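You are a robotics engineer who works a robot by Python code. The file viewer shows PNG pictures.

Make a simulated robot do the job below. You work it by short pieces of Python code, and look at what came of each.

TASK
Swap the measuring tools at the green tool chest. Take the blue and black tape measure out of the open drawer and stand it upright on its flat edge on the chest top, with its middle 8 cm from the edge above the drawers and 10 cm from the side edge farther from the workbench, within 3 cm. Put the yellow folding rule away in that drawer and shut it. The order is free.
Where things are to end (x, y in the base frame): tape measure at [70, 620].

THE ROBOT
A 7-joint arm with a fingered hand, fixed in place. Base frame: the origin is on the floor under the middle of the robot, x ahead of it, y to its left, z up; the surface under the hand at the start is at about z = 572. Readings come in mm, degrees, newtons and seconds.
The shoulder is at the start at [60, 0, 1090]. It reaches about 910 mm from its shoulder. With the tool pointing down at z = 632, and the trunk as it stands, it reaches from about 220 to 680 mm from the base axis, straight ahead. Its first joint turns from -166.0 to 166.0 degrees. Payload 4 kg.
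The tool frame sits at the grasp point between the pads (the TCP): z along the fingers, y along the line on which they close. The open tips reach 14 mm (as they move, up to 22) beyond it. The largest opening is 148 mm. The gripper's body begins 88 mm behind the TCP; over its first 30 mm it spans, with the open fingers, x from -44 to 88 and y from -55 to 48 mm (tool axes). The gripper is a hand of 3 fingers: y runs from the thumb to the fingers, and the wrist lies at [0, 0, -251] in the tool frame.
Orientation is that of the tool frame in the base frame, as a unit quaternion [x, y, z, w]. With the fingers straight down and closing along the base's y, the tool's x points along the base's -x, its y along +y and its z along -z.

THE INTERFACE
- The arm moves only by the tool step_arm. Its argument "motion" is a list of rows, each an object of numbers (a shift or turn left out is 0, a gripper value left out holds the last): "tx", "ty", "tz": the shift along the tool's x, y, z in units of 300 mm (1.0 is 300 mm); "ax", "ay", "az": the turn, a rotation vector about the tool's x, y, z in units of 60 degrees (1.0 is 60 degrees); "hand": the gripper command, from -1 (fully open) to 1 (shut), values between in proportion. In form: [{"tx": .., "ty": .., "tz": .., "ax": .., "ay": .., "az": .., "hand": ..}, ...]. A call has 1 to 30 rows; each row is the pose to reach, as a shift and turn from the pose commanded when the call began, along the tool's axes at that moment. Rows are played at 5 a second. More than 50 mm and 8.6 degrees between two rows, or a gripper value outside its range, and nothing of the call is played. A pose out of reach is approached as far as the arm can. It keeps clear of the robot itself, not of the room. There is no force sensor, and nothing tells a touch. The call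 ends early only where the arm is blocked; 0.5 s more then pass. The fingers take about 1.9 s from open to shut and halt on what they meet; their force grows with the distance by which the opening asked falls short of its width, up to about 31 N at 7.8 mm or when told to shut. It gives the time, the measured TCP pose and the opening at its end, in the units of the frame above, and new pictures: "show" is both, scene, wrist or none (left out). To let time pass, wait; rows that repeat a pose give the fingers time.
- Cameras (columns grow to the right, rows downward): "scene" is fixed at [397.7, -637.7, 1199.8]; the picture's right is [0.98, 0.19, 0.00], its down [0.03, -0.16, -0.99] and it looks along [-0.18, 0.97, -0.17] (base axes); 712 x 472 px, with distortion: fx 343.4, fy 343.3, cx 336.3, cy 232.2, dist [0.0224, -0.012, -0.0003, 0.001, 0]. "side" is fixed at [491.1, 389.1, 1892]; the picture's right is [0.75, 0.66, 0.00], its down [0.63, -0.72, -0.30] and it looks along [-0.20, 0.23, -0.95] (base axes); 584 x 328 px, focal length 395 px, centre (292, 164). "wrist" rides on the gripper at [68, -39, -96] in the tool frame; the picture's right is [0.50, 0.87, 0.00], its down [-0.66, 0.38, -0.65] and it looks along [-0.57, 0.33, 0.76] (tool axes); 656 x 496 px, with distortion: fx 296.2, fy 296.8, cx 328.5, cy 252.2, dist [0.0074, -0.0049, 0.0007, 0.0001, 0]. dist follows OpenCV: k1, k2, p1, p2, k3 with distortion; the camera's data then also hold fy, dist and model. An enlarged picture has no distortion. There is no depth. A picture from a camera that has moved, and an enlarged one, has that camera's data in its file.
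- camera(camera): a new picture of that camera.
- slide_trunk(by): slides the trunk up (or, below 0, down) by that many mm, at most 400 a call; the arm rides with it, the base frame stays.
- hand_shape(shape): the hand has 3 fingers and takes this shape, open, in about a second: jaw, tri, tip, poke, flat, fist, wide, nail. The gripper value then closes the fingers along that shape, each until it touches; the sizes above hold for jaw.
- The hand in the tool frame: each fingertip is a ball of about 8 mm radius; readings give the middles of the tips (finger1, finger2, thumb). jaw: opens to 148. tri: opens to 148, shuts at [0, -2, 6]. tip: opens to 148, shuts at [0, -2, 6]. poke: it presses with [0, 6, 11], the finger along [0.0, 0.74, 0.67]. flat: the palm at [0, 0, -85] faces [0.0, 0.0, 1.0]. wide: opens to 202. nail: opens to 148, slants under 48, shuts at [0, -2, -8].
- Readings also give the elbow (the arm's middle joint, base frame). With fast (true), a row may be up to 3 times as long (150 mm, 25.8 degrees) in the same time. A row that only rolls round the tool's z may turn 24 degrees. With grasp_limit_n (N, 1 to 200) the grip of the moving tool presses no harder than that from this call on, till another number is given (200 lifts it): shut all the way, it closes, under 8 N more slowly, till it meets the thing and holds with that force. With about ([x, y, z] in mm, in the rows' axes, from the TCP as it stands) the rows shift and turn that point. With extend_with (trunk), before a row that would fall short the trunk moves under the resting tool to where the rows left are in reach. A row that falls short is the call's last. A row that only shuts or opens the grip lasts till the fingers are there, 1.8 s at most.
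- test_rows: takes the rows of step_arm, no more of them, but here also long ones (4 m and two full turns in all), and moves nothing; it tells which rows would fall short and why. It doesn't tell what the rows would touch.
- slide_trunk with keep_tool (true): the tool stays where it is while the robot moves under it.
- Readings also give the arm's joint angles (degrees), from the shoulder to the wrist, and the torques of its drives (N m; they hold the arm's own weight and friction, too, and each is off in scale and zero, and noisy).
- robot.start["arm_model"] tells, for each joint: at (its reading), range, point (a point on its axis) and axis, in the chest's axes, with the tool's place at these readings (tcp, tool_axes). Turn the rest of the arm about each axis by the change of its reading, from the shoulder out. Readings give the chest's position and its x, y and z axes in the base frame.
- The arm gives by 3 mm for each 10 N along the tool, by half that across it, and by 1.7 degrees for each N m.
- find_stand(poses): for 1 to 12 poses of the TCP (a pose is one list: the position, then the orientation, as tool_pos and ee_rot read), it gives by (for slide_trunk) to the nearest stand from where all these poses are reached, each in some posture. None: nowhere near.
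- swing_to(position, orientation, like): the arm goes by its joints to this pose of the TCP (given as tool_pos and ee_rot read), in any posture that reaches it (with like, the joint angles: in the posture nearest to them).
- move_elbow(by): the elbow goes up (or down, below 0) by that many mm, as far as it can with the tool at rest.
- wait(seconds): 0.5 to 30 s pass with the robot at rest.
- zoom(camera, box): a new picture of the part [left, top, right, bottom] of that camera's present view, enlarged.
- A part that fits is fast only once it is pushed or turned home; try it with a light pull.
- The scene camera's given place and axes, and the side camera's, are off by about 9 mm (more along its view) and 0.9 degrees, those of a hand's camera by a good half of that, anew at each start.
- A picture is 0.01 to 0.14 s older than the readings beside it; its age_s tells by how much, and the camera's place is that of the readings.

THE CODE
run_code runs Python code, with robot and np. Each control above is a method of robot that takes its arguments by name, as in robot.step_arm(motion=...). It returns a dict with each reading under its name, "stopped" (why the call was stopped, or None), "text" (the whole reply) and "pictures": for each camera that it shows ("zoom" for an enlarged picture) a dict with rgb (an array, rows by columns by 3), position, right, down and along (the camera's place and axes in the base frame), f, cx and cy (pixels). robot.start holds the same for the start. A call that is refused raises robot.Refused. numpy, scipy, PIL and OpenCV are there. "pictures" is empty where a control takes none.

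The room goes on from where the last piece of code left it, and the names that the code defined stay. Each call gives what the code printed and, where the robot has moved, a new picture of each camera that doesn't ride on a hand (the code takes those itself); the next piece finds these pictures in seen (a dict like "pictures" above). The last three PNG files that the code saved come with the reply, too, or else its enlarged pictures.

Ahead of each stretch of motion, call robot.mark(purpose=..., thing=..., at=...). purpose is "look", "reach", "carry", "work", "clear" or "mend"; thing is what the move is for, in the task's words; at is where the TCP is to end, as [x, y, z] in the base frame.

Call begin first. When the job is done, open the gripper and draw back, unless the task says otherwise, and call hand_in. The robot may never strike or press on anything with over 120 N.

Request:
begin()

```text
The code runs in /workdir/runs/start0.
time_s: 0.0
tool_pos: [290.4, 366.9, 1185.0]
ee_rot: [0.0, 1.0, 0.0, 0.0]
finger_gap: 148.0
shape: jaw
fingertips: [[70.8, 41.2, 5.9], [-71.0, 41.0, 6.1], [-0.2, -82.1, 7.1]]
joint angles: [-45.5, 12.9, 15.5, 79.6, -3.4, 87.9, -29.2]
joint torques: [0.22, -11.86, 0.6, -6.34, -0.13, 0.03, -0.19]
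elbow: [132.5, 87.0, 1409.9]
trunk travel left (down, up): [-525.0, 65.0]
chest position: [-0.1, -0.5, 1089.2]
chest axes: [[1.0, 0.0, 0.0], [0.0, 1.0, -0.0002], [0.0, 0.0002, 1.0]]
at 0 s; pictures: scene, side
```

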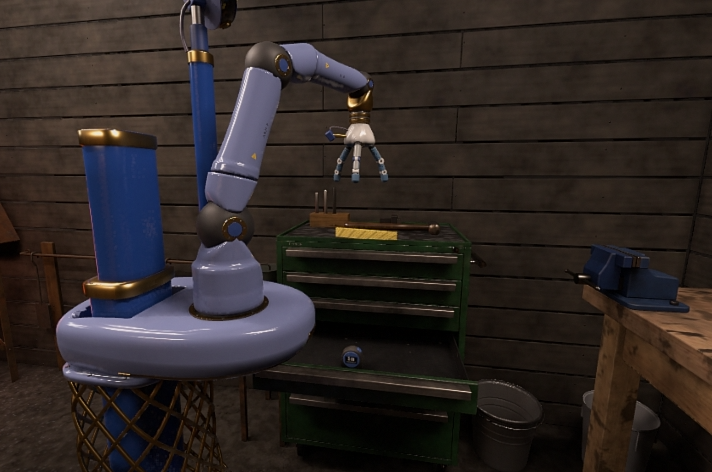

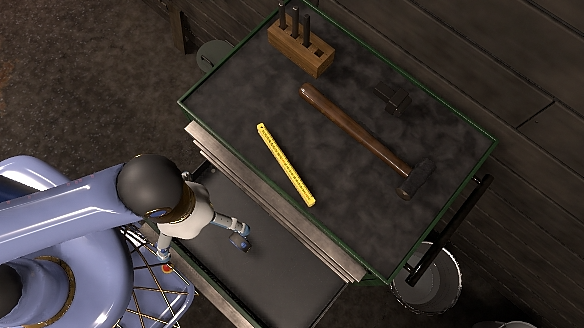

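```python
import numpy as np, json
from PIL import Image
print(robot.start.keys())
print(robot.start["arm_model"])
for k,v in robot.start["pictures"].items():
    print(k,{a:b for a,b in v.items() if a!='rgb'})
def save(p,name,scale=1):
    im=Image.fromarray(p['rgb'])
    if scale!=1: im=im.resize((int(im.width*scale),int(im.height*scale)),Image.LANCZOS)
    im.save(name)
Z={}
r=robot.zoom(camera='scene',box=[240,170,500,470]); Z['s1']=r['pictures']['zoom']; save(Z['s1'],'s1.png')
print({a:b for a,b in Z['s1'].items() if a!='rgb'},Z['s1']['rgb'].shape)
r=robot.zoom(camera='side',box=[160,0,520,328]); Z['d1']=r['pictures']['zoom']; save(Z['d1'],'d1.png')
print({a:b for a,b in Z['d1'].items() if a!='rgb'},Z['d1']['rgb'].shape)
r=robot.camera(camera='wrist'); Z['w0']=r['pictures']['wrist']; save(Z['w0'],'w0.png')
print({a:b for a,b in Z['w0'].items() if a!='rgb'})
```

```text
dict_keys(['stopped', 'text', 'time_s', 'tool_pos', 'ee_rot', 'finger_gap', 'shape', 'fingertips', 'joint angles', 'joint torques', 'elbow', 'trunk travel left (down, up)', 'chest position', 'chest axes', 'pictures', 'arm_model'])
{'at': [-45.49, 12.89, 15.52, 79.64, -3.43, 87.93, -29.24], 'range': [[-164.0, 164.0], [-84.0, 118.0], [-147.0, 147.0], [2.0, 147.0], [-164.0, 164.0], [-115.0, 115.0], [-172.0, 172.0]], 'point': [[60.0, -0.1, -161.7], [60.0, -0.2, 0.2], [75.8, 15.9, 98.6], [129.7, 84.6, 320.5], [182.8, 175.0, 353.2], [290.1, 366.7, 345.3], [290.1, 366.7, 275.3]], 'axis': [[0.0, 0.0002, -1.0], [-0.7131, 0.7011, 0.0001], [0.1564, 0.1589, 0.9748], [-0.87, 0.4894, 0.0598], [0.4881, 0.872, -0.036], [-0.8726, 0.4884, 0.0], [0.0001, 0.0002, -1.0]], 'slides': [False, False, False, False, False, False, False], 'tcp': [290.1, 366.8, 94.6], 'tool_axes': [[-1.0, -0.0001, -0.0001], [-0.0001, 1.0, 0.0002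], [0.0001, 0.0002, -1.0]]}
scene {'position': array([ 397.7, -637.7, 1199.8]), 'right': array([0.9825, 0.1864, 0.    ]), 'down': array([ 0.0311, -0.1638, -0.986 ]), 'along': array([-0.1838,  0.9687, -0.1667]), 'f': 343.4, 'cx': 336.3, 'cy': 232.2, 'fy': 343.3, 'dist': array([ 0.0224, -0.012 , -0.0003,  0.001 ,  0.    ]), 'model': 'radial', 'age_s': 0.099}
wrist {'position': array([ 221.2,  327.4, 1281. ]), 'right': array([-4.990e-01,  8.667e-01,  3.000e-04]), 'down': array([0.655 , 0.3768, 0.655 ]), 'along': array([ 0.5675,  0.327 , -0.7557]), 'f': 296.2, 'cx': 328.5, 'cy': 252.2, 'fy': 296.8, 'dist': array([ 0.0074, -0.0049,  0.0007,  0.0001,  0.    ]), 'model': 'radial', 'age_s': 0.077}
side {'position': array([ 491.1,  389.1, 1892. ]), 'right': array([0.7516, 0.6596, 0.    ]), 'down': array([ 0.6286, -0.7162, -0.3031]), 'along': array([-0.2   ,  0.2278, -0.9529]), 'f': 394.6, 'cx': 292.0, 'cy': 164.0, 'age_s': 0.089}
{'position': array([ 397.7, -637.7, 1199.8]), 'right': array([0.9825, 0.1864, 0.    ]), 'down': array([ 0.0311, -0.1638, -0.986 ]), 'along': array([-0.1838,  0.9687, -0.1667]), 'f': 546.6, 'cx': 303.0, 'cy': 98.8, 'age_s': 0.099} (475, 712, 3)
{'position': array([ 491.1,  389.1, 1892. ]), 'right': array([0.7516, 0.6596, 0.    ]), 'down': array([ 0.6286, -0.7162, -0.3031]), 'along': array([-0.2   ,  0.2278, -0.9529]), 'f': 394.6, 'cx': 292.0, 'cy': 164.0, 'age_s': 0.089} (328, 584, 3)
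{'position': array([ 221.2,  327.4, 1281. ]), 'right': array([-4.990e-01,  8.667e-01,  3.000e-04]), 'down': array([0.655 , 0.3768, 0.655 ]), 'along': array([ 0.5675,  0.327 , -0.7557]), 'f': 296.2, 'cx': 328.5, 'cy': 252.2, 'fy': 296.8, 'dist': array([ 0.0074, -0.0049,  0.0007,  0.0001,  0.    ]), 'model': 'radial', 'age_s': 0.077}
at 0 s; pictures: s1.png, d1.png, w0.png
```

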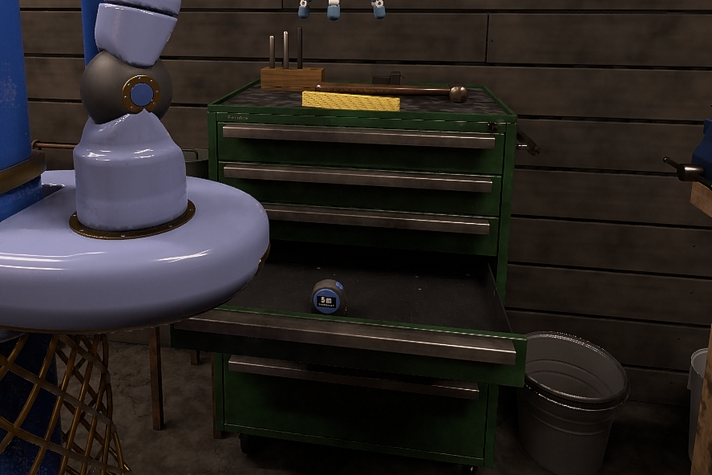

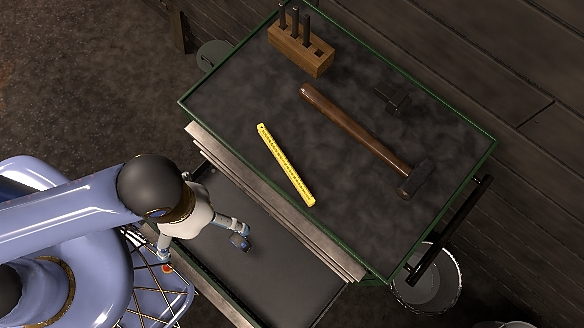

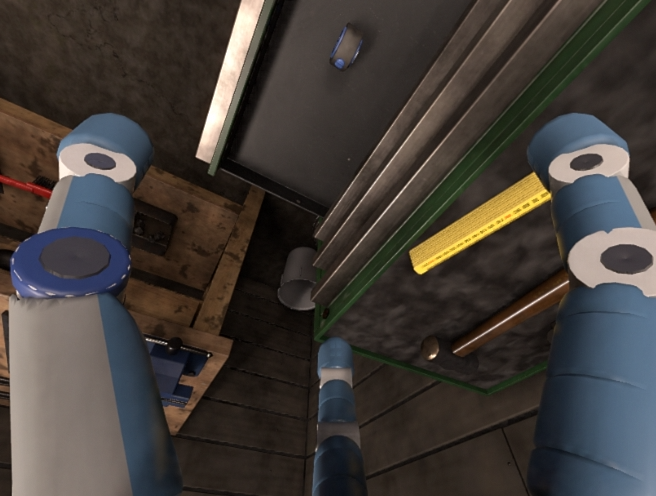

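```python
def zoom(cam,box,name,scale=1):
    r=robot.zoom(camera=cam,box=box); p=r['pictures']['zoom']; Z[name]=p; save(p,name+'.png',scale)
    print(name,{a:(b if not isinstance(b,np.ndarray) else b.round(3).tolist()) for a,b in p.items() if a!='rgb'},p['rgb'].shape)
    return p
zoom('scene',[292,320,412,400],'s_tape',1.5)
zoom('scene',[270,170,490,280],'s_top',1.5)
zoom('wrist',[290,5,400,88],'w_tape',1.5)
```

```text
s_tape {'position': [397.7, -637.7, 1199.8], 'right': [0.982, 0.186, 0.0], 'down': [0.031, -0.164, -0.986], 'along': [-0.184, 0.969, -0.167], 'f': 2041.8, 'cx': 263.3, 'cy': -520.1, 'age_s': 0.099} (475, 712, 3)
s_top {'position': [397.7, -637.7, 1199.8], 'right': [0.982, 0.186, 0.0], 'down': [0.031, -0.164, -0.986], 'along': [-0.184, 0.969, -0.167], 'f': 1115.6, 'cx': 215.1, 'cy': 260.6, 'age_s': 0.099} (475, 712, 3)
w_tape {'position': [221.2, 327.4, 1281.0], 'right': [-0.499, 0.867, 0.0], 'down': [0.655, 0.377, 0.655], 'along': [0.568, 0.327, -0.756], 'f': 1768.5, 'cx': 229.6, 'cy': 1475.1, 'age_s': 0.077} (502, 656, 3)
at 0 s; pictures: s_tape.png, s_top.png, w_tape.png
```

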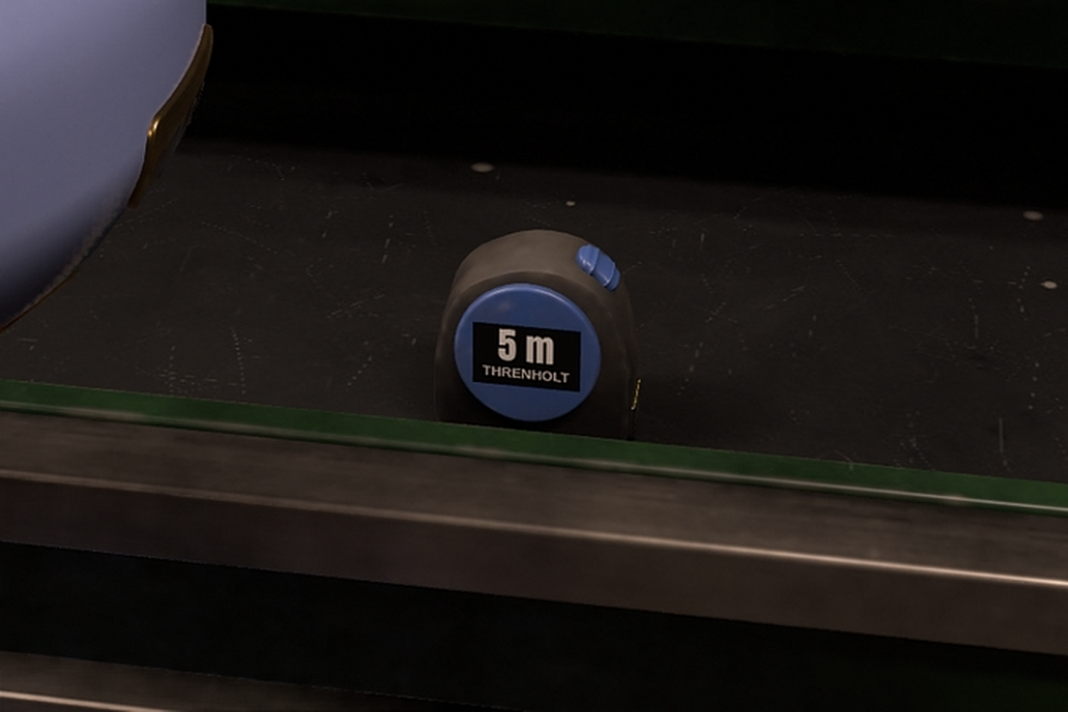

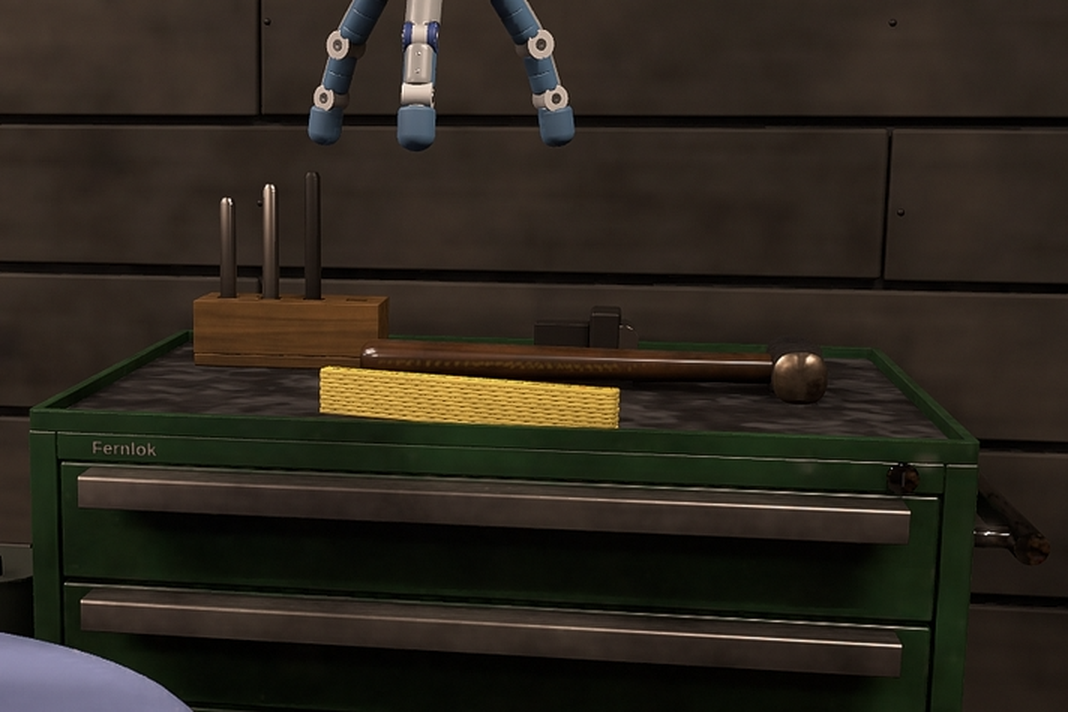

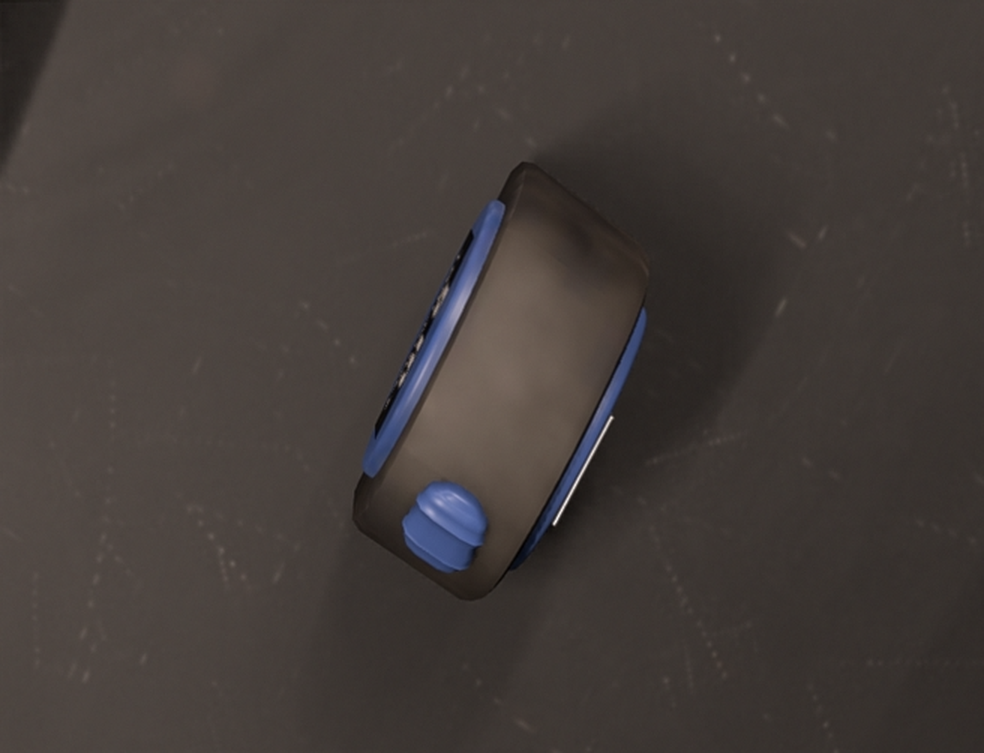

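```python
zoom('side',[205,110,383,210],'d_rule',2)
zoom('side',[190,205,295,264],'d_tape',2)
zoom('side',[160,30,340,140],'d_corner',2)
```

```text
d_rule {'position': [491.1, 389.1, 1892.0], 'right': [0.752, 0.66, 0.0], 'down': [0.629, -0.716, -0.303], 'along': [-0.2, 0.228, -0.953], 'f': 1294.2, 'cx': 285.4, 'cy': 177.1, 'age_s': 0.089} (328, 584, 3)
d_tape {'position': [491.1, 389.1, 1892.0], 'right': [0.752, 0.66, 0.0], 'down': [0.629, -0.716, -0.303], 'along': [-0.2, 0.228, -0.953], 'f': 2193.6, 'cx': 567.2, 'cy': -227.9, 'age_s': 0.089} (328, 584, 3)
d_corner {'position': [491.1, 389.1, 1892.0], 'right': [0.752, 0.66, 0.0], 'down': [0.629, -0.716, -0.303], 'along': [-0.2, 0.228, -0.953], 'f': 1176.6, 'cx': 417.2, 'cy': 399.6, 'age_s': 0.089} (328, 584, 3)
at 0 s; pictures: d_rule.png, d_tape.png, d_corner.png
```

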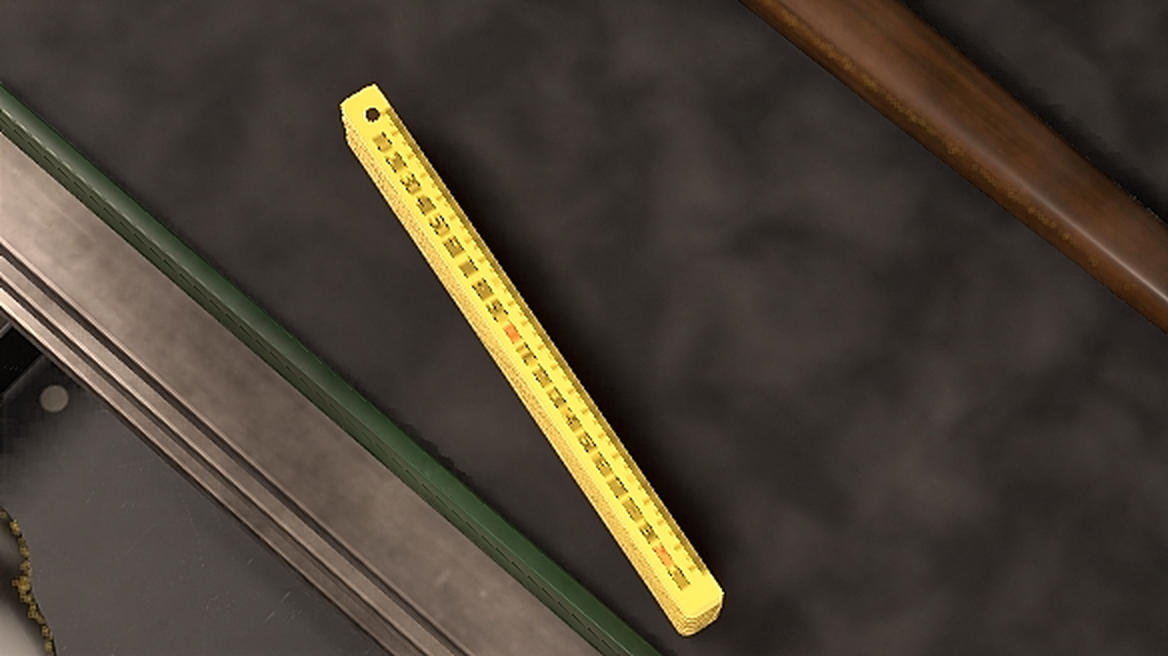

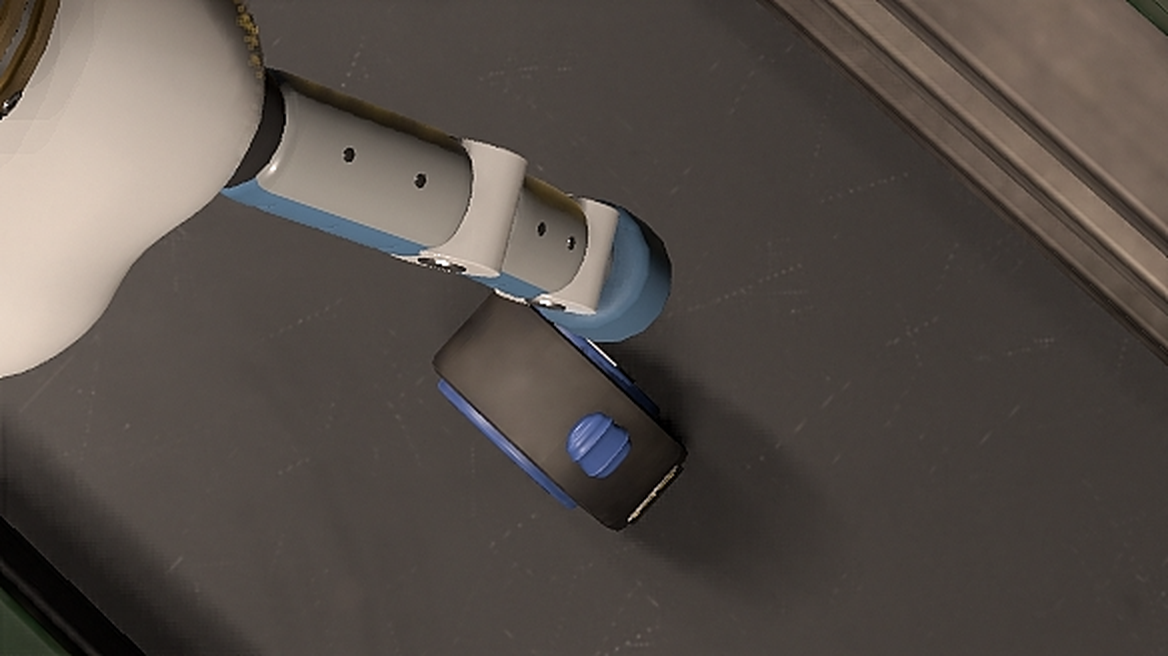

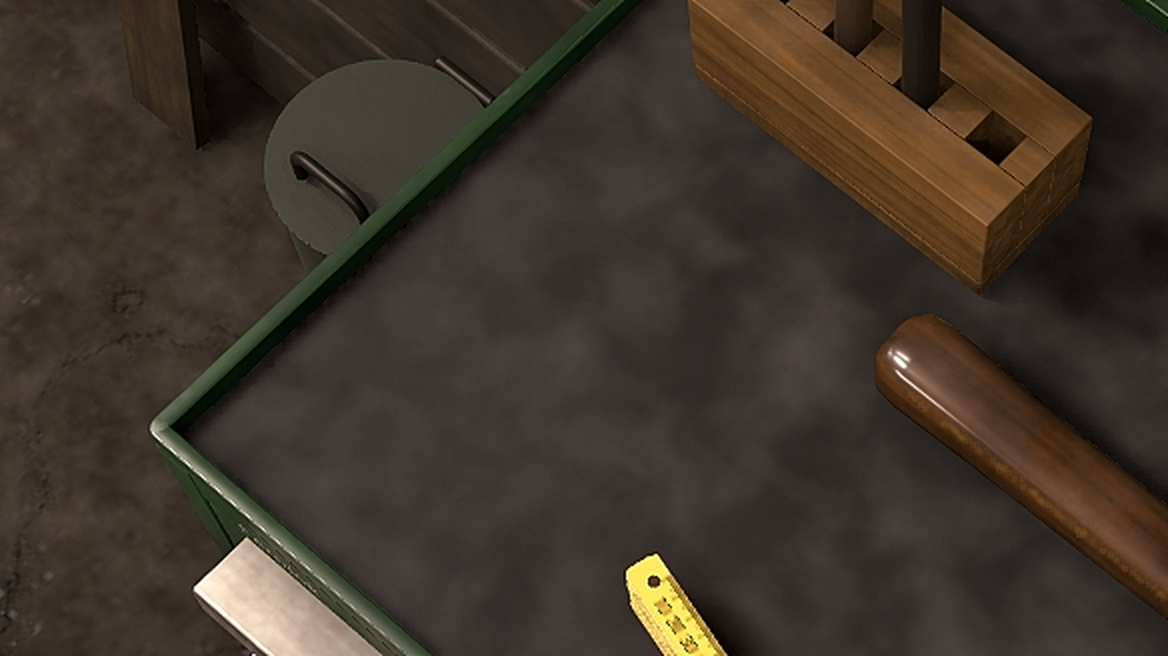

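```python
zoom('scene',[240,310,490,440],'s_drawer',1.5)
zoom('wrist',[380,140,580,300],'w_rule',1.5)
zoom('wrist',[170,0,470,260],'w_drawer',1.5)
```

```text
s_drawer {'position': [397.7, -637.7, 1199.8], 'right': [0.982, 0.186, 0.0], 'down': [0.031, -0.164, -0.986], 'along': [-0.184, 0.969, -0.167], 'f': 982.4, 'cx': 274.9, 'cy': -169.0, 'age_s': 0.099} (475, 712, 3)
w_rule {'position': [221.2, 327.4, 1281.0], 'right': [-0.499, 0.867, 0.0], 'down': [0.655, 0.377, 0.655], 'along': [0.568, 0.327, -0.756], 'f': 931.3, 'cx': -147.4, 'cy': 351.7, 'age_s': 0.077} (502, 656, 3)
w_drawer {'position': [221.2, 327.4, 1281.0], 'right': [-0.499, 0.867, 0.0], 'down': [0.655, 0.377, 0.655], 'along': [0.568, 0.327, -0.756], 'f': 572.8, 'cx': 344.4, 'cy': 486.4, 'age_s': 0.077} (502, 656, 3)
at 0 s; pictures: s_drawer.png, w_rule.png, w_drawer.png
```

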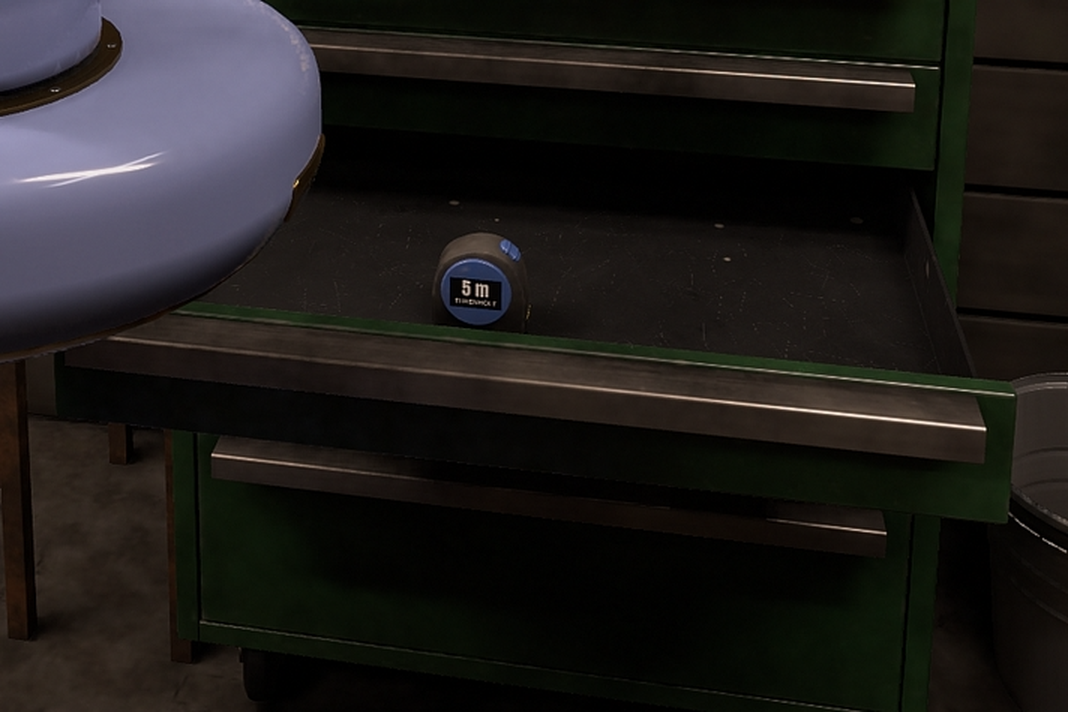

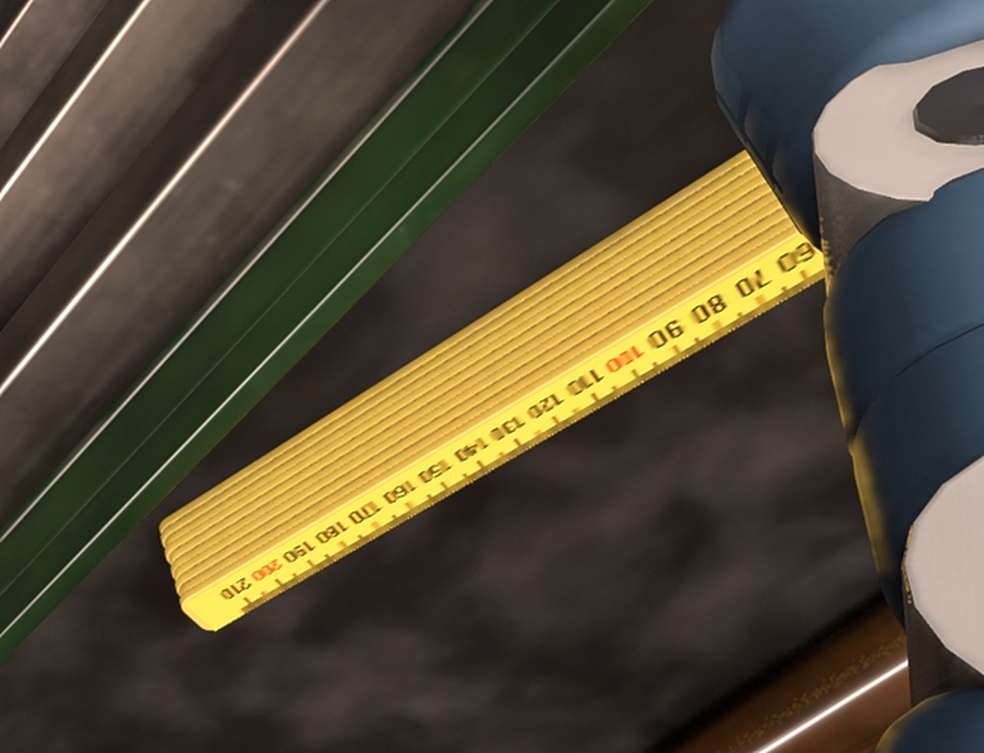

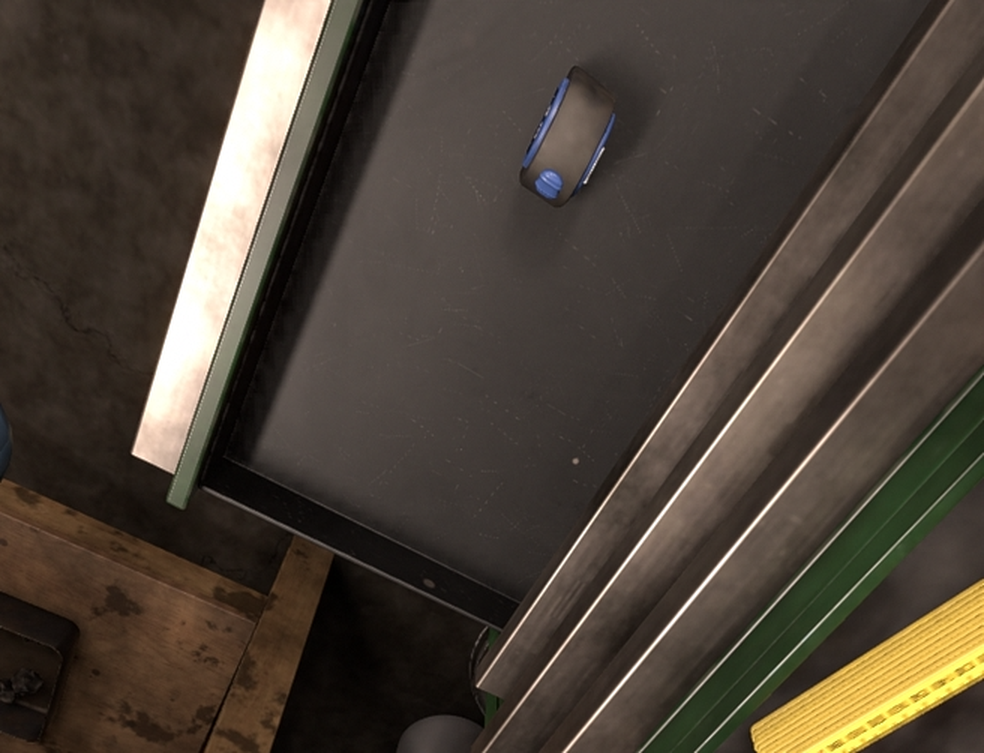

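```python
import cv2
from scipy.spatial.transform import Rotation as Rot
Z['s0']=robot.start['pictures']['scene']; Z['d0']=robot.start['pictures']['side']
def ray(p,u,v,s=1):
    u=(u+0.5)/s-0.5; v=(v+0.5)/s-0.5
    fy=p.get('fy',p['f'])
    if 'dist' in p and p['dist'] is not None:
        K=np.array([[p['f'],0,p['cx']],[0,fy,p['cy']],[0,0,1]])
        x,y=cv2.undistortPoints(np.array([[[u,v]]],float),K,np.array(p['dist'],float))[0,0]
    else:
        x=(u-p['cx'])/p['f']; y=(v-p['cy'])/fy
    d=x*np.array(p['right'])+y*np.array(p['down'])+np.array(p['along'])
    return np.array(p['position'],float),d/np.linalg.norm(d)
def tri(*rays):
    A=np.zeros((3,3));b=np.zeros(3)
    for o,d in rays:
        M=np.eye(3)-np.outer(d,d);A+=M;b+=M@o
    X=np.linalg.solve(A,b)
    return X,[float(np.linalg.norm(np.cross(X-o,d))) for o,d in rays]
def onz(r,z):
    o,d=r; return o+d*(z-o[2])/d[2]
def proj(p,X,s=1):
    X=np.array(X,float)-p['position']
    x=X@p['right'];y=X@p['down'];z=X@p['along'];x/=z;y/=z
    if 'dist' in p:
        k1,k2,p1,p2,k3=p['dist'];r2=x*x+y*y;f=1+k1*r2+k2*r2*r2+k3*r2**3
        x,y=x*f+2*p1*x*y+p2*(r2+2*x*x),y*f+p1*(r2+2*y*y)+2*p2*x*y
    return np.array([(p['f']*x+p['cx']+0.5)*s-0.5,(p.get('fy',p['f'])*y+p['cy']+0.5)*s-0.5])
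np.set_printoptions(precision=1,suppress=True)
def T(name,*obs):
    X,e=tri(*[ray(Z[o[0]],o[1],o[2],o[3]) for o in obs]); print(name,X,np.round(e,1)); return X
T('FL',('s_top',31,408,1.5),('d_corner',151,428,2))
T('FR',('s_top',978,441,1.5),('d0',388,285,1),('w0',316,341,1))
T('BR',('s_top',873,347,1.5),('d0',497,140,1),('w0',487,394,1))
T('ruleL',('s_top',322,367,1.5),('d_rule',342,104,2))
T('ruleR',('s_top',612,388,1.5),('d_rule',688,617,2),('w_rule',182,599,1.5))
T('button',('s_tape',597,265,1.5),('d_tape',598,444,2),('w_tape',445,525,1.5))
T('button sw',('s_tape',597,265,1.5),('w_tape',445,525,1.5))
T('button sd',('s_tape',597,265,1.5),('d_tape',598,444,2))
T('drawer front top right',('s_drawer',1016,393,1.5),('w_drawer',168,503,1.5))
T('handle right front top',('s_drawer',985,428,1.5),('w_drawer',132,454,1.5))
for nm,tip in zip(['f1','f2','th'],robot.start['fingertips']):
    X=np.array(robot.start['tool_pos'])+np.array([-1,1,-1])*np.array(tip)
    print(nm,X,proj(Z['s_top'],X,1.5),proj(Z['d0'],X),proj(Z['d_tape'],X,2),proj(Z['w0'],X))
```

```text
FL [-42.1 539.2 974.4] [7.4 7.4]
FR [636. 539. 981.] [9.9 8.6 3.9]
BR [629.5 983.9 981.7] [15.  10.   6.1]
ruleL [ 166.4  619.2 1000.2] [8.1 8.1]
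ruleR [ 391.5  555.  1004.6] [10.7  7.2  4. ]
button [286.8 390.4 641.8] [9.6 3.5 6.7]
button sw [285.1 391.2 642.1] [8.1 8.1]
button sd [283.6 389.2 640.4] [6.3 6.3]
drawer front top right [612.9 244.  660.6] [6. 6.]
handle right front top [589.1 209.5 657. ] [6.2 6.2]
f1 [ 219.6  408.1 1179.1] [354.7 141.7] [189.6 181. ] [  -3.7 -266.2] [533.4 143.8]
f2 [ 361.4  407.9 1178.9] [583.4 142.9] [244.7 231.4] [609.  293.6] [328.1 342. ]
th [ 290.6  284.8 1177.9] [444.7 148.7] [167.7 257.5] [-247.1  584.3] [123.  142.6]
at 0 s; pictures: none, as the robot has not moved
```

```python
zoom('scene',[305,130,424,209],'s_fing',1.5)
zoom('side',[130,170,290,290],'d_fing',2)
zoom('side',[340,120,520,300],'d_right',2)
```

```text
s_fing {'position': [397.7, -637.7, 1199.8], 'right': [0.982, 0.186, 0.0], 'down': [0.031, -0.164, -0.986], 'along': [-0.184, 0.969, -0.167], 'f': 2057.7, 'cx': 187.5, 'cy': 612.2, 'age_s': 0.099} (475, 712, 3)
d_fing {'position': [491.1, 389.1, 1892.0], 'right': [0.752, 0.66, 0.0], 'down': [0.629, -0.716, -0.303], 'along': [-0.2, 0.228, -0.953], 'f': 1078.5, 'cx': 516.1, 'cy': -16.4, 'age_s': 0.089} (328, 584, 3)
d_right {'position': [491.1, 389.1, 1892.0], 'right': [0.752, 0.66, 0.0], 'down': [0.629, -0.716, -0.303], 'along': [-0.2, 0.228, -0.953], 'f': 719.0, 'cx': 51.9, 'cy': 80.2, 'age_s': 0.089} (328, 584, 3)
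at 0 s; pictures: s_fing.png, d_fing.png, d_right.png
```

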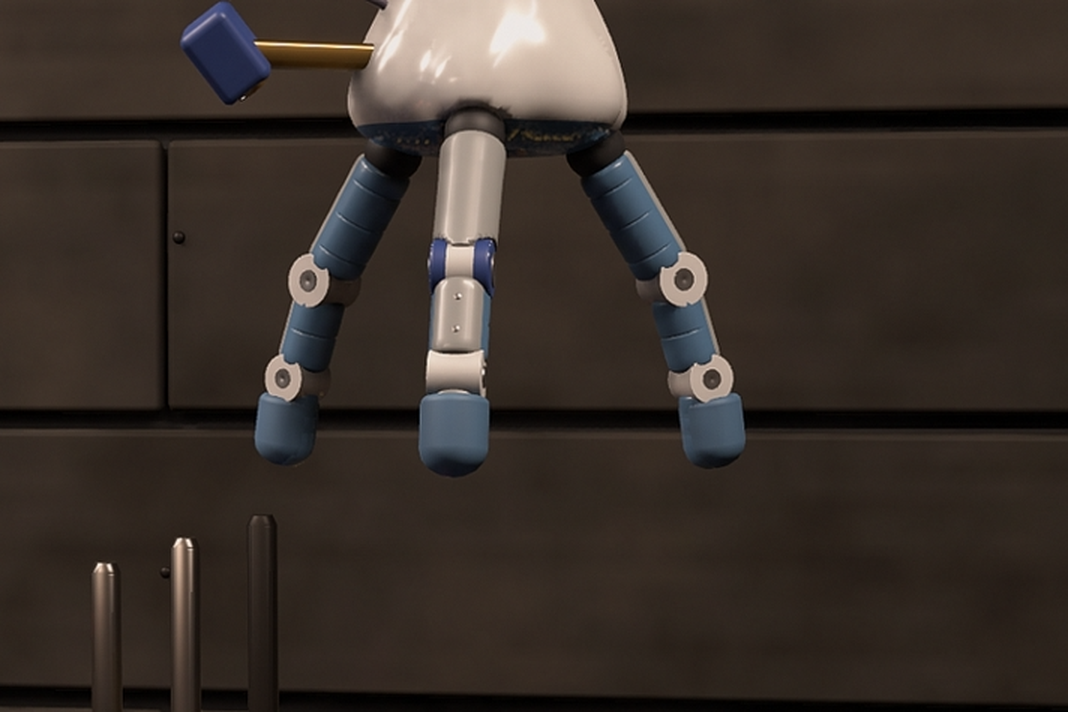

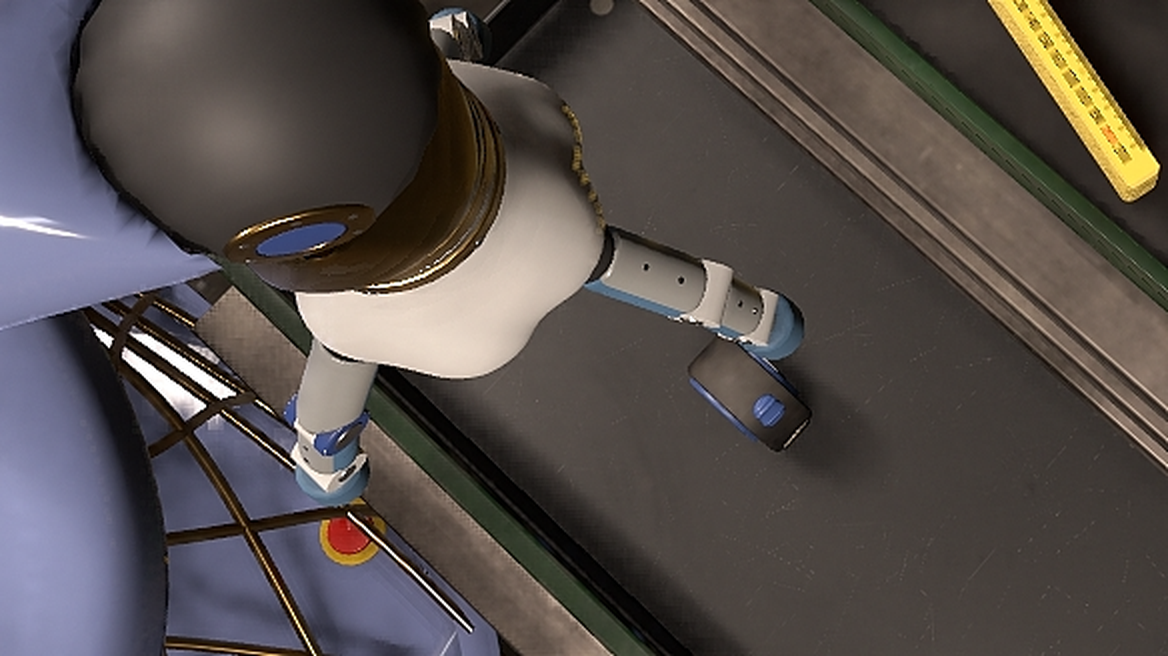

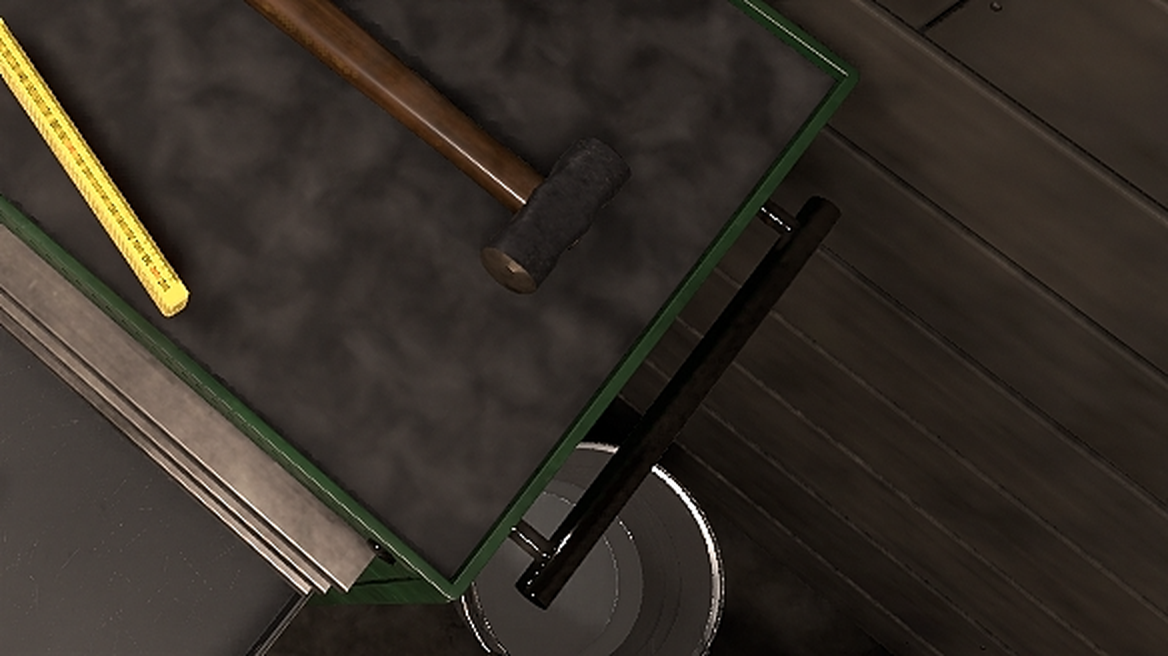

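```python
from scipy.optimize import least_squares
def camof(n): return {'s':'scene','d':'side','w':'wrist'}[n[0]]
def corr(p,c,cam):
    # c: 3 shift (camera axes), 3 rot (camera axes, deg)
    R=np.array([p['right'],p['down'],p['along']],float).T
    U,_,Vt=np.linalg.svd(R);R=U@Vt
    R2=R@Rot.from_rotvec(np.radians(c[3:])).as_matrix()
    q=dict(p);q['position']=np.array(p['position'])+R@c[:3];q['right'],q['down'],q['along']=R2.T
    return q
tp=np.array(robot.start['tool_pos'])
known={n:tp+np.array([-1,1,-1])*np.array(t) for n,t in zip(['f1','f2','th'],robot.start['fingertips'])}
OBS={
'FL':[('s_top',31,408,1.5),('d_corner',151,428,2)],
'FR':[('s_top',978,441,1.5),('d_right',455,599,2),('w0',315,341,1)],
'BR':[('s_top',875,347,1.5),('d_right',859,75,2),('w0',487,395,1)],
'ruleLf':[('s_top',321,367,1.5),('d_rule',341,104,2)],
'ruleRf':[('s_top',612,388,1.5),('d_rule',688,617,2),('w_rule',182,599,1.5)],
'ruleRb':[('d_rule',722,595,2),('w_rule',214,630,1.5)],
'ruleRfb':[('d_rule',684,636,2),('w_rule',161,526,1.5),('s_top',611,429,1.5)],
'r100':[('d_rule',513,333,2),('w_rule',624,360,1.5)],
'r200':[('d_rule',666,557,2),('w_rule',266,571,1.5)],
'button':[('s_tape',597,265,1.5),('d_tape',598,444,2),('w_tape',445,525,1.5)],
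'dfr':[('s_drawer',1016,393,1.5),('w_drawer',168,503,1.5)],
'dh':[('s_drawer',985,428,1.5),('w_drawer',132,454,1.5)],
'h1':[('s_top',909,513,1.5),('d_right',347,590,2),('w0',311,300,1)],
'h1L':[('s_top',78,477,1.5),('d_corner',193,590,2)],
'spot':[('s_drawer',727,259,1.5),('w_drawer',576,461,1.5)],
'blk':[('s_top',381,299,1.5),('d_corner',988,226,2)],
'f1':[('s_fing',286,442,1.5)],
'f2':[('s_fing',713,445,1.5),('d_tape',612,285,2)],
'th':[('s_fing',453,451,1.5),('d_fing',335,470,2)],
}
def BA(OBS,known,extra=None,verbose=True):
    names=[n for n in OBS if n not in known]
    X0=[tri(*[ray(Z[o[0]],*o[1:]) for o in OBS[n]])[0] for n in names]
    def unpack(x):
        C={'scene':x[:6],'side':x[6:12],'wrist':x[12:18]}
        P=dict(known);P.update({n:x[18+3*i:21+3*i] for i,n in enumerate(names)})
        return C,P
    def res(x):
        C,P=unpack(x);r=[]
        for cam,k in (('scene',1),('side',1),('wrist',0.55)):
            r+=list(C[cam][:3]/(np.array([5,5,8])*k))+list(C[cam][3:]/(0.55*k))
        cc={}
        for n,ob in OBS.items():
            for o in ob:
                if o[0] not in cc: cc[o[0]]=corr(Z[o[0]],C[camof(o[0])],camof(o[0]))
                p=cc[o[0]]
                d=(P[n]-p['position'])@p['along']
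                e=(proj(p,P[n],o[3])-np.array(o[1:3]))
                sig=np.hypot(1.2, (2.0 if n in known else 0.7)*p['f']*o[3]/d)
                r+=list(e/sig)
        if extra: r+=extra(P)
        return np.array(r)
    s=least_squares(res,np.concatenate([np.zeros(18)]+X0),loss='soft_l1',f_scale=2)
    C,P=unpack(s.x)
    if verbose:
        print('cost',s.cost)
        for k,v in C.items(): print(k,np.round(v,2).tolist())
        for n in OBS:
            print(n,P[n],[np.round(proj(corr(Z[o[0]],C[camof(o[0])],0),P[n],o[3])-o[1:3],1).tolist() for o in OBS[n]])
    return C,P
def extra(P):
    return [(P['FL'][2]-P['FR'][2])/0.7,(P['BR'][2]-P['FR'][2])/0.7,(P['ruleLf'][2]-P['ruleRf'][2])/0.7,(P['r100'][2]-P['ruleRf'][2])/0.7,(P['r200'][2]-P['ruleRf'][2])/0.7,(P['ruleRb'][2]-P['ruleRf'][2])/0.7,(P['spot'][2]-572)/3,(P['h1'][2]-P['h1L'][2])/0.7]
C,P=BA(OBS,known,extra)
```

```text
cost 9.819048081691287
scene [1.81, 2.5, -1.02, -0.17, 0.83, -0.03]
side [-1.14, -0.06, 6.66, -0.19, 0.21, -0.26]
wrist [-3.02, -0.65, 4.1, 0.16, 0.0, -0.03]
FL [-27.6 539.  971.7] [[0.3, -0.1], [-0.3, -0.1]]
FR [647.2 540.4 971.8] [[-0.5, -0.1], [0.8, 0.3], [-0.3, -1.4]]
BR [645.6 994.7 971.8] [[1.0, -0.1], [-0.5, -0.1], [1.1, 0.0]]
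ruleLf [178.7 618.4 997.3] [[-0.1, -0.8], [0.0, 0.2]]
ruleRf [400.9 556.7 997.5] [[0.4, 0.3], [-1.4, 0.6], [1.3, 1.7]]
ruleRb [405.  571.2 997.7] [[0.7, -0.4], [-0.5, -1.1]]
ruleRfb [400.9 556.7 966.9] [[-1.4, -1.1], [-0.6, 2.5], [0.0, 1.4]]
r100 [286.2 594.5 997.8] [[1.0, -0.4], [-0.7, -1.7]]
r200 [381.2 568.5 997.5] [[-0.0, -0.9], [-1.0, -0.0]]
button [295.5 390.5 635. ] [[-0.6, -0.0], [0.4, 0.1], [-0.3, 0.2]]
dfr [625.2 241.3 651.7] [[0.0, -0.0], [0.0, -0.0]]
dh [600.6 206.5 648.6] [[0.3, -0.2], [0.1, -0.4]]
h1 [599.4 506.  927.9] [[-0.2, -0.6], [0.1, 0.5], [0.3, -0.2]]
h1L [ 18.9 504.3 928.1] [[-0.5, 0.3], [0.5, 0.2]]
spot [463.4 521.8 572.3] [[0.2, -0.0], [0.1, -0.2]]
blk [ 195.9  824.  1026.7] [[-0.7, -0.2], [0.6, 0.4]]
f1 [ 219.6  408.1 1179.1] [[4.3, 0.1]]
f2 [ 361.4  407.9 1178.9] [[-2.4, 0.3], [-20.0, -0.9]]
th [ 290.6  284.8 1177.9] [[2.1, 3.6], [4.9, 3.9]]
at 0 s; pictures: none, as the robot has not moved
```

```python
def cz(n): return corr(Z[n],C[camof(n)],0)
def R_(n,u,v,s): return ray(cz(n),u,v,s)
def ony(r,y):
    o,d=r; return o+d*(y-o[1])/d[1]
print('wrist view outline')
for nm,uv,zs in [('disc -y end A',(498,201),[607]),('disc -y end B',(369,476),[607]),('disc +y A',(644,310),[607]),('disc +y B',(513,570),[607]),('cornerA1',(524,162),[580,607]),('cornerA2',(650,268),[580,607]),('cornerB1',(353,520),[580,607]),('cornerB2',(475,600),[580,607]),('clip1',(612,417),[607,625]),('clip2',(555,525),[607,625])]:
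    print(nm,[onz(R_('w_tape',*uv,1.5),z) for z in zs])
print('side view')
for nm,uv,zs in [('disc A',(439,384),[607]),('disc B',(572,507),[607]),('cornerA1',(432,364),[607,625]),('cornerB1',(617,530),[575,590]),('cornerB2',(687,455),[575,590]),('disc +y B',(659,412),[607])]:
    print(nm,[onz(R_('d_tape',*uv,2),z) for z in zs])
print('scene view')
for nm,uv in [('disc L',(455,347)),('disc R',(600,357)),('disc T',(528,284)),('disc B',(527,421)),('body L',(435,390)),('body R',(631,420)),('body top front',(530,270))]:
    print(nm,ony(R_('s_tape',*uv,1.5),371))
print('disc of robot')
for uv in [(97,340),(130,400),(152,470),(166,560),(162,640)]:
    print([onz(R_('d_fing',*uv,2),z) for z in (800,850)])
for uv in [(315,318),(305,340),(290,355),(250,373),(200,378),(310,297)]:
    print(uv,[ony(R_('s0',*uv,1),y) for y in (-150,0,100)])
print('drawer')
for nm,uv in [('handle bottom right',(983,462)),]:
    print(nm,ony(R_('s_drawer',*uv,1.5),206.5))
print('front bottom',ony(R_('s_drawer',1007,522,1.5),241.3))
print('front left bottom',ony(R_('s_drawer',57,415,1.5),240))
print('handle left bottom',ony(R_('s_drawer',66,366,1.5),205))
print('h3 top, bottom',ony(R_('s_drawer',914,85,1.5),506),ony(R_('s_drawer',914,111,1.5),506))
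print('d3 bottom',ony(R_('s_drawer',934,169,1.5),540),'d3 top',ony(R_('s_drawer',939,68,1.5),540))
print('h5',ony(R_('s_drawer',886,533,1.5),506))
print('front inner',onz(R_('w_drawer',186,509,1.5),651.7),onz(R_('w_drawer',360,0,1.5),651.7), 'floor corner',onz(R_('w_drawer',226,457,1.5),572))
print('hammer handle end',onz(R_('d_corner',878,365,2),985),onz(R_('d_corner',935,460,2),985))
print('block',onz(R_('d_corner',695,75,2),966),onz(R_('d_corner',980,293,2),966), tri(R_('d_corner',980,293,2),R_('s_top',381,368,1.5)))
print('block L bottom',tri(R_('d_corner',695,78,2),R_('s_top',195,364,1.5)))
print('rule L bottom',tri(R_('d_rule',347,143,2),R_('s_top',321,413,1.5)))
print('rule L back top',onz(R_('d_rule',376,84,2),997.6))
```

```text
wrist view outline
disc -y end A [array([245.6, 373.6, 607. ])]
disc -y end B [array([299. , 374.7, 607. ])]
disc +y A [array([245.7, 409.2, 607. ])]
disc +y B [array([298.2, 410.5, 607. ])]
cornerA1 [array([238.2, 376.8, 580. ]), array([237.7, 374.8, 607. ])]
cornerA2 [array([239.9, 409.6, 580. ]), array([239.3, 406.4, 607. ])]
cornerB1 [array([310.9, 377.8, 580. ]), array([307.6, 375.7, 607. ])]
cornerB2 [array([310.5, 409.6, 580. ]), array([307.2, 406.4, 607. ])]
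clip1 [array([264.4, 413.8, 607. ]), array([263.3, 411.4, 625. ])]
clip2 [array([286.7, 413.9, 607. ]), array([285. , 411.6, 625. ])]
side view
disc A [array([245. , 372.5, 607. ])]
disc B [array([297.7, 372.7, 607. ])]
cornerA1 [array([239.5, 375.3, 607. ]), array([243.1, 375.5, 625. ])]
cornerB1 [array([307.3, 376.2, 575. ]), array([309.4, 376.4, 590. ])]
cornerB2 [array([307.9, 405.5, 575. ]), array([309.9, 405.3, 590. ])]
disc +y B [array([297.9, 408.7, 607. ])]
scene view
disc L [246.7 371.  608.8]
disc R [299.3 371.  610.3]
disc T [273. 371. 636.]
disc B [273.2 371.  582.6]
body L [239.5 371.  591.2]
body R [310.8 371.  587. ]
body top front [273.7 371.  641.4]
disc of robot
[array([ 46. , 193.2, 800. ]), array([ 66.4, 202.3, 850. ])]
[array([ 80.7, 184.4, 800. ]), array([ 99.5, 193.9, 850. ])]
[array([114.4, 169. , 800. ]), array([131.6, 179.1, 850. ])]
[array([151.6, 145. , 800. ]), array([167.1, 156.2, 850. ])]
[array([178. , 118.9, 800. ]), array([192.3, 131.4, 850. ])]
(315, 318) [array([ 281.4, -150. ,  976.2]), array([245. ,   0. , 908.3]), array([220.8, 100. , 863. ])]
(305, 340) [array([ 264.9, -150. ,  938.3]), array([223.6,   0. , 858.8]), array([196. , 100. , 805.7])]
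(290, 355) [array([ 239.9, -150. ,  910.4]), array([190.8,   0. , 822.3]), array([158.1, 100. , 763.5])]
(250, 373) [array([ 170.5, -150. ,  871.6]), array([100.2,   0. , 771.6]), array([ 53.3, 100. , 704.9])]
(200, 378) [array([  79.6, -150. ,  852.6]), array([-18.6,   0. , 746.7]), array([-84.1, 100. , 676.2])]
(310, 297) [array([ 273.7, -150. , 1009.7]), array([235.1,   0. , 952.1]), array([209.3, 100. , 913.7])]
drawer
handle bottom right [600.7 206.5 626. ]
front bottom [625.9 241.3 563. ]
front left bottom [ -4.3 240.  562.1]
handle left bottom [ 19.6 205.  624.2]
h3 top, bottom [599.7 506.  741.5] [600.9 506.  720. ]
d3 bottom [625.3 540.  657.3] d3 top [624.  540.  743.8]
h5 [600.3 506.  349.3]
front inner [623.2 254.9 651.7] [272.  252.7 651.7] floor corner [609.5 261.9 572. ]
hammer handle end [189.8 762.7 985. ] [237.  745.1 985. ]
block [ 25.2 825.7 966. ] [193.9 826.9 966. ] (array([195. , 827.6, 964.4]), [1.5996491232568615, 1.5996491232567482])
block L bottom (array([ 25.3, 825.9, 963. ]), [0.5077807445114806, 0.5077807445115862])
rule L bottom (array([178.9, 617.6, 960.8]), [0.1969416308025177, 0.19694163080243843])
rule L back top [183.  632.9 997.6]
at 0 s; pictures: none, as the robot has not moved
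```

```python
R0=Rot.from_quat([0,1,0,0])
def ori(yaw=0,tilt=0):
    # tilt: fingers lean toward the tool's +y heading; yaw about base z
    return Rot.from_euler('z',yaw,degrees=True)*Rot.from_euler('x',tilt,degrees=True)*R0
CMD={'p':np.array(robot.start['tool_pos'],float),'R':R0,'h':-1.0}
def hand_of(gap): return 1-2*gap/148.
def rows_of(poses,base=None):
    b=base or CMD; out=[]
    for p,R,h in poses:
        t=b['R'].inv().apply(np.array(p,float)-b['p'])/300
        a=np.degrees((b['R'].inv()*R).as_rotvec())/60
        r=dict(tx=float(t[0]),ty=float(t[1]),tz=float(t[2]),ax=float(a[0]),ay=float(a[1]),az=float(a[2]))
        if h is not None: r['hand']=float(np.clip(h,-1,1))
        out.append(r)
    return out
print(ori(0,12).apply([0,0,1]).tolist())
plan=[([273,398,720],ori(),None),([273,398,606],ori(),None),([200,410,1000],ori(),None),([70,560,1035],ori(),None),([70,627,1020],ori(),None),([70,627,997],ori(),None),([70,622,1065],ori(0,10),None),
([290,595,1050],ori(-15.5,12),None),([293,600,987],ori(-15.5,12),None),([290,590,1030],ori(-15.5,12),None),([290,400,1010],ori(-5,12),None),([300,390,596],ori(0,12),None),([300,390,690],ori(0,12),None),([400,170,690],ori(0,25),None),([400,180,640],ori(0,25),None),([400,490,640],ori(0,50),None)]
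r=robot.test_rows(motion=rows_of(plan));print(r['text'])
r=robot.find_stand(poses=[list(map(float,p))+R.as_quat().tolist() for p,R,h in plan[:12]]);print(r['text'])
```

```text
[0.0, 0.20791169081775937, -0.9781476007338058]
every row is in reach
fingertips at the last pose, as now bent (base frame): [[329.0, 521.0, 667.0], [471.0, 521.0, 667.0], [400.0, 442.0, 573.0]]
by: None
at 0 s; pictures: scene, side
```

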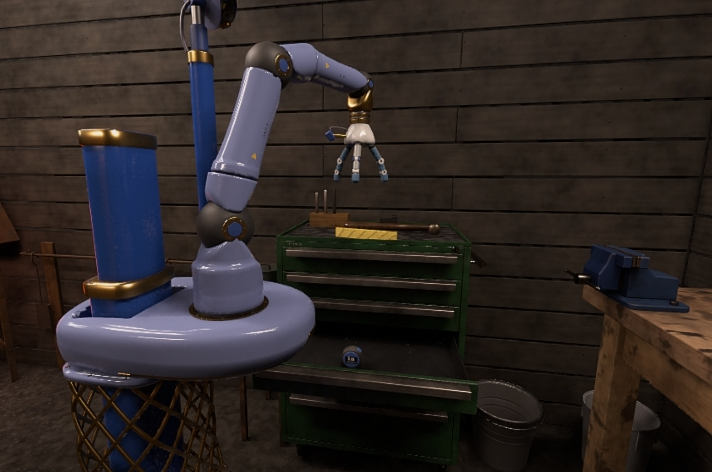

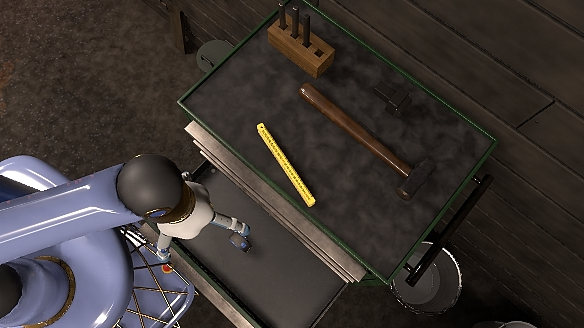

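```python
for p,R,h in plan:
    r=robot.find_stand(poses=[list(map(float,p))+R.as_quat().tolist()]);
    w=np.array(p)+R.apply([0,0,-251])
    print(p,r['text'], round(np.linalg.norm(w-[60,0,1090])))
```

```text
[273, 398, 720] by: 0.0 467
[273, 398, 606] by: 0.0 508
[200, 410, 1000] by: 0.0 462
[70, 560, 1035] by: 0.0 593
[70, 627, 1020] by: None 653
[70, 627, 997] by: None 647
[70, 622, 1065] by: 0.0 620
[290, 595, 1050] by: 0.0 621
[293, 600, 987] by: 0.0 609
[290, 590, 1030] by: 0.0 610
[290, 400, 1010] by: 0.0 446
[300, 390, 596] by: 0.0 483
[300, 390, 690] by: 0.0 442
[400, 170, 690] by: 0.0 387
[400, 180, 640] by: 0.0 413
[400, 490, 640] by: 0.0 536
at 0 s; pictures: scene, side
```

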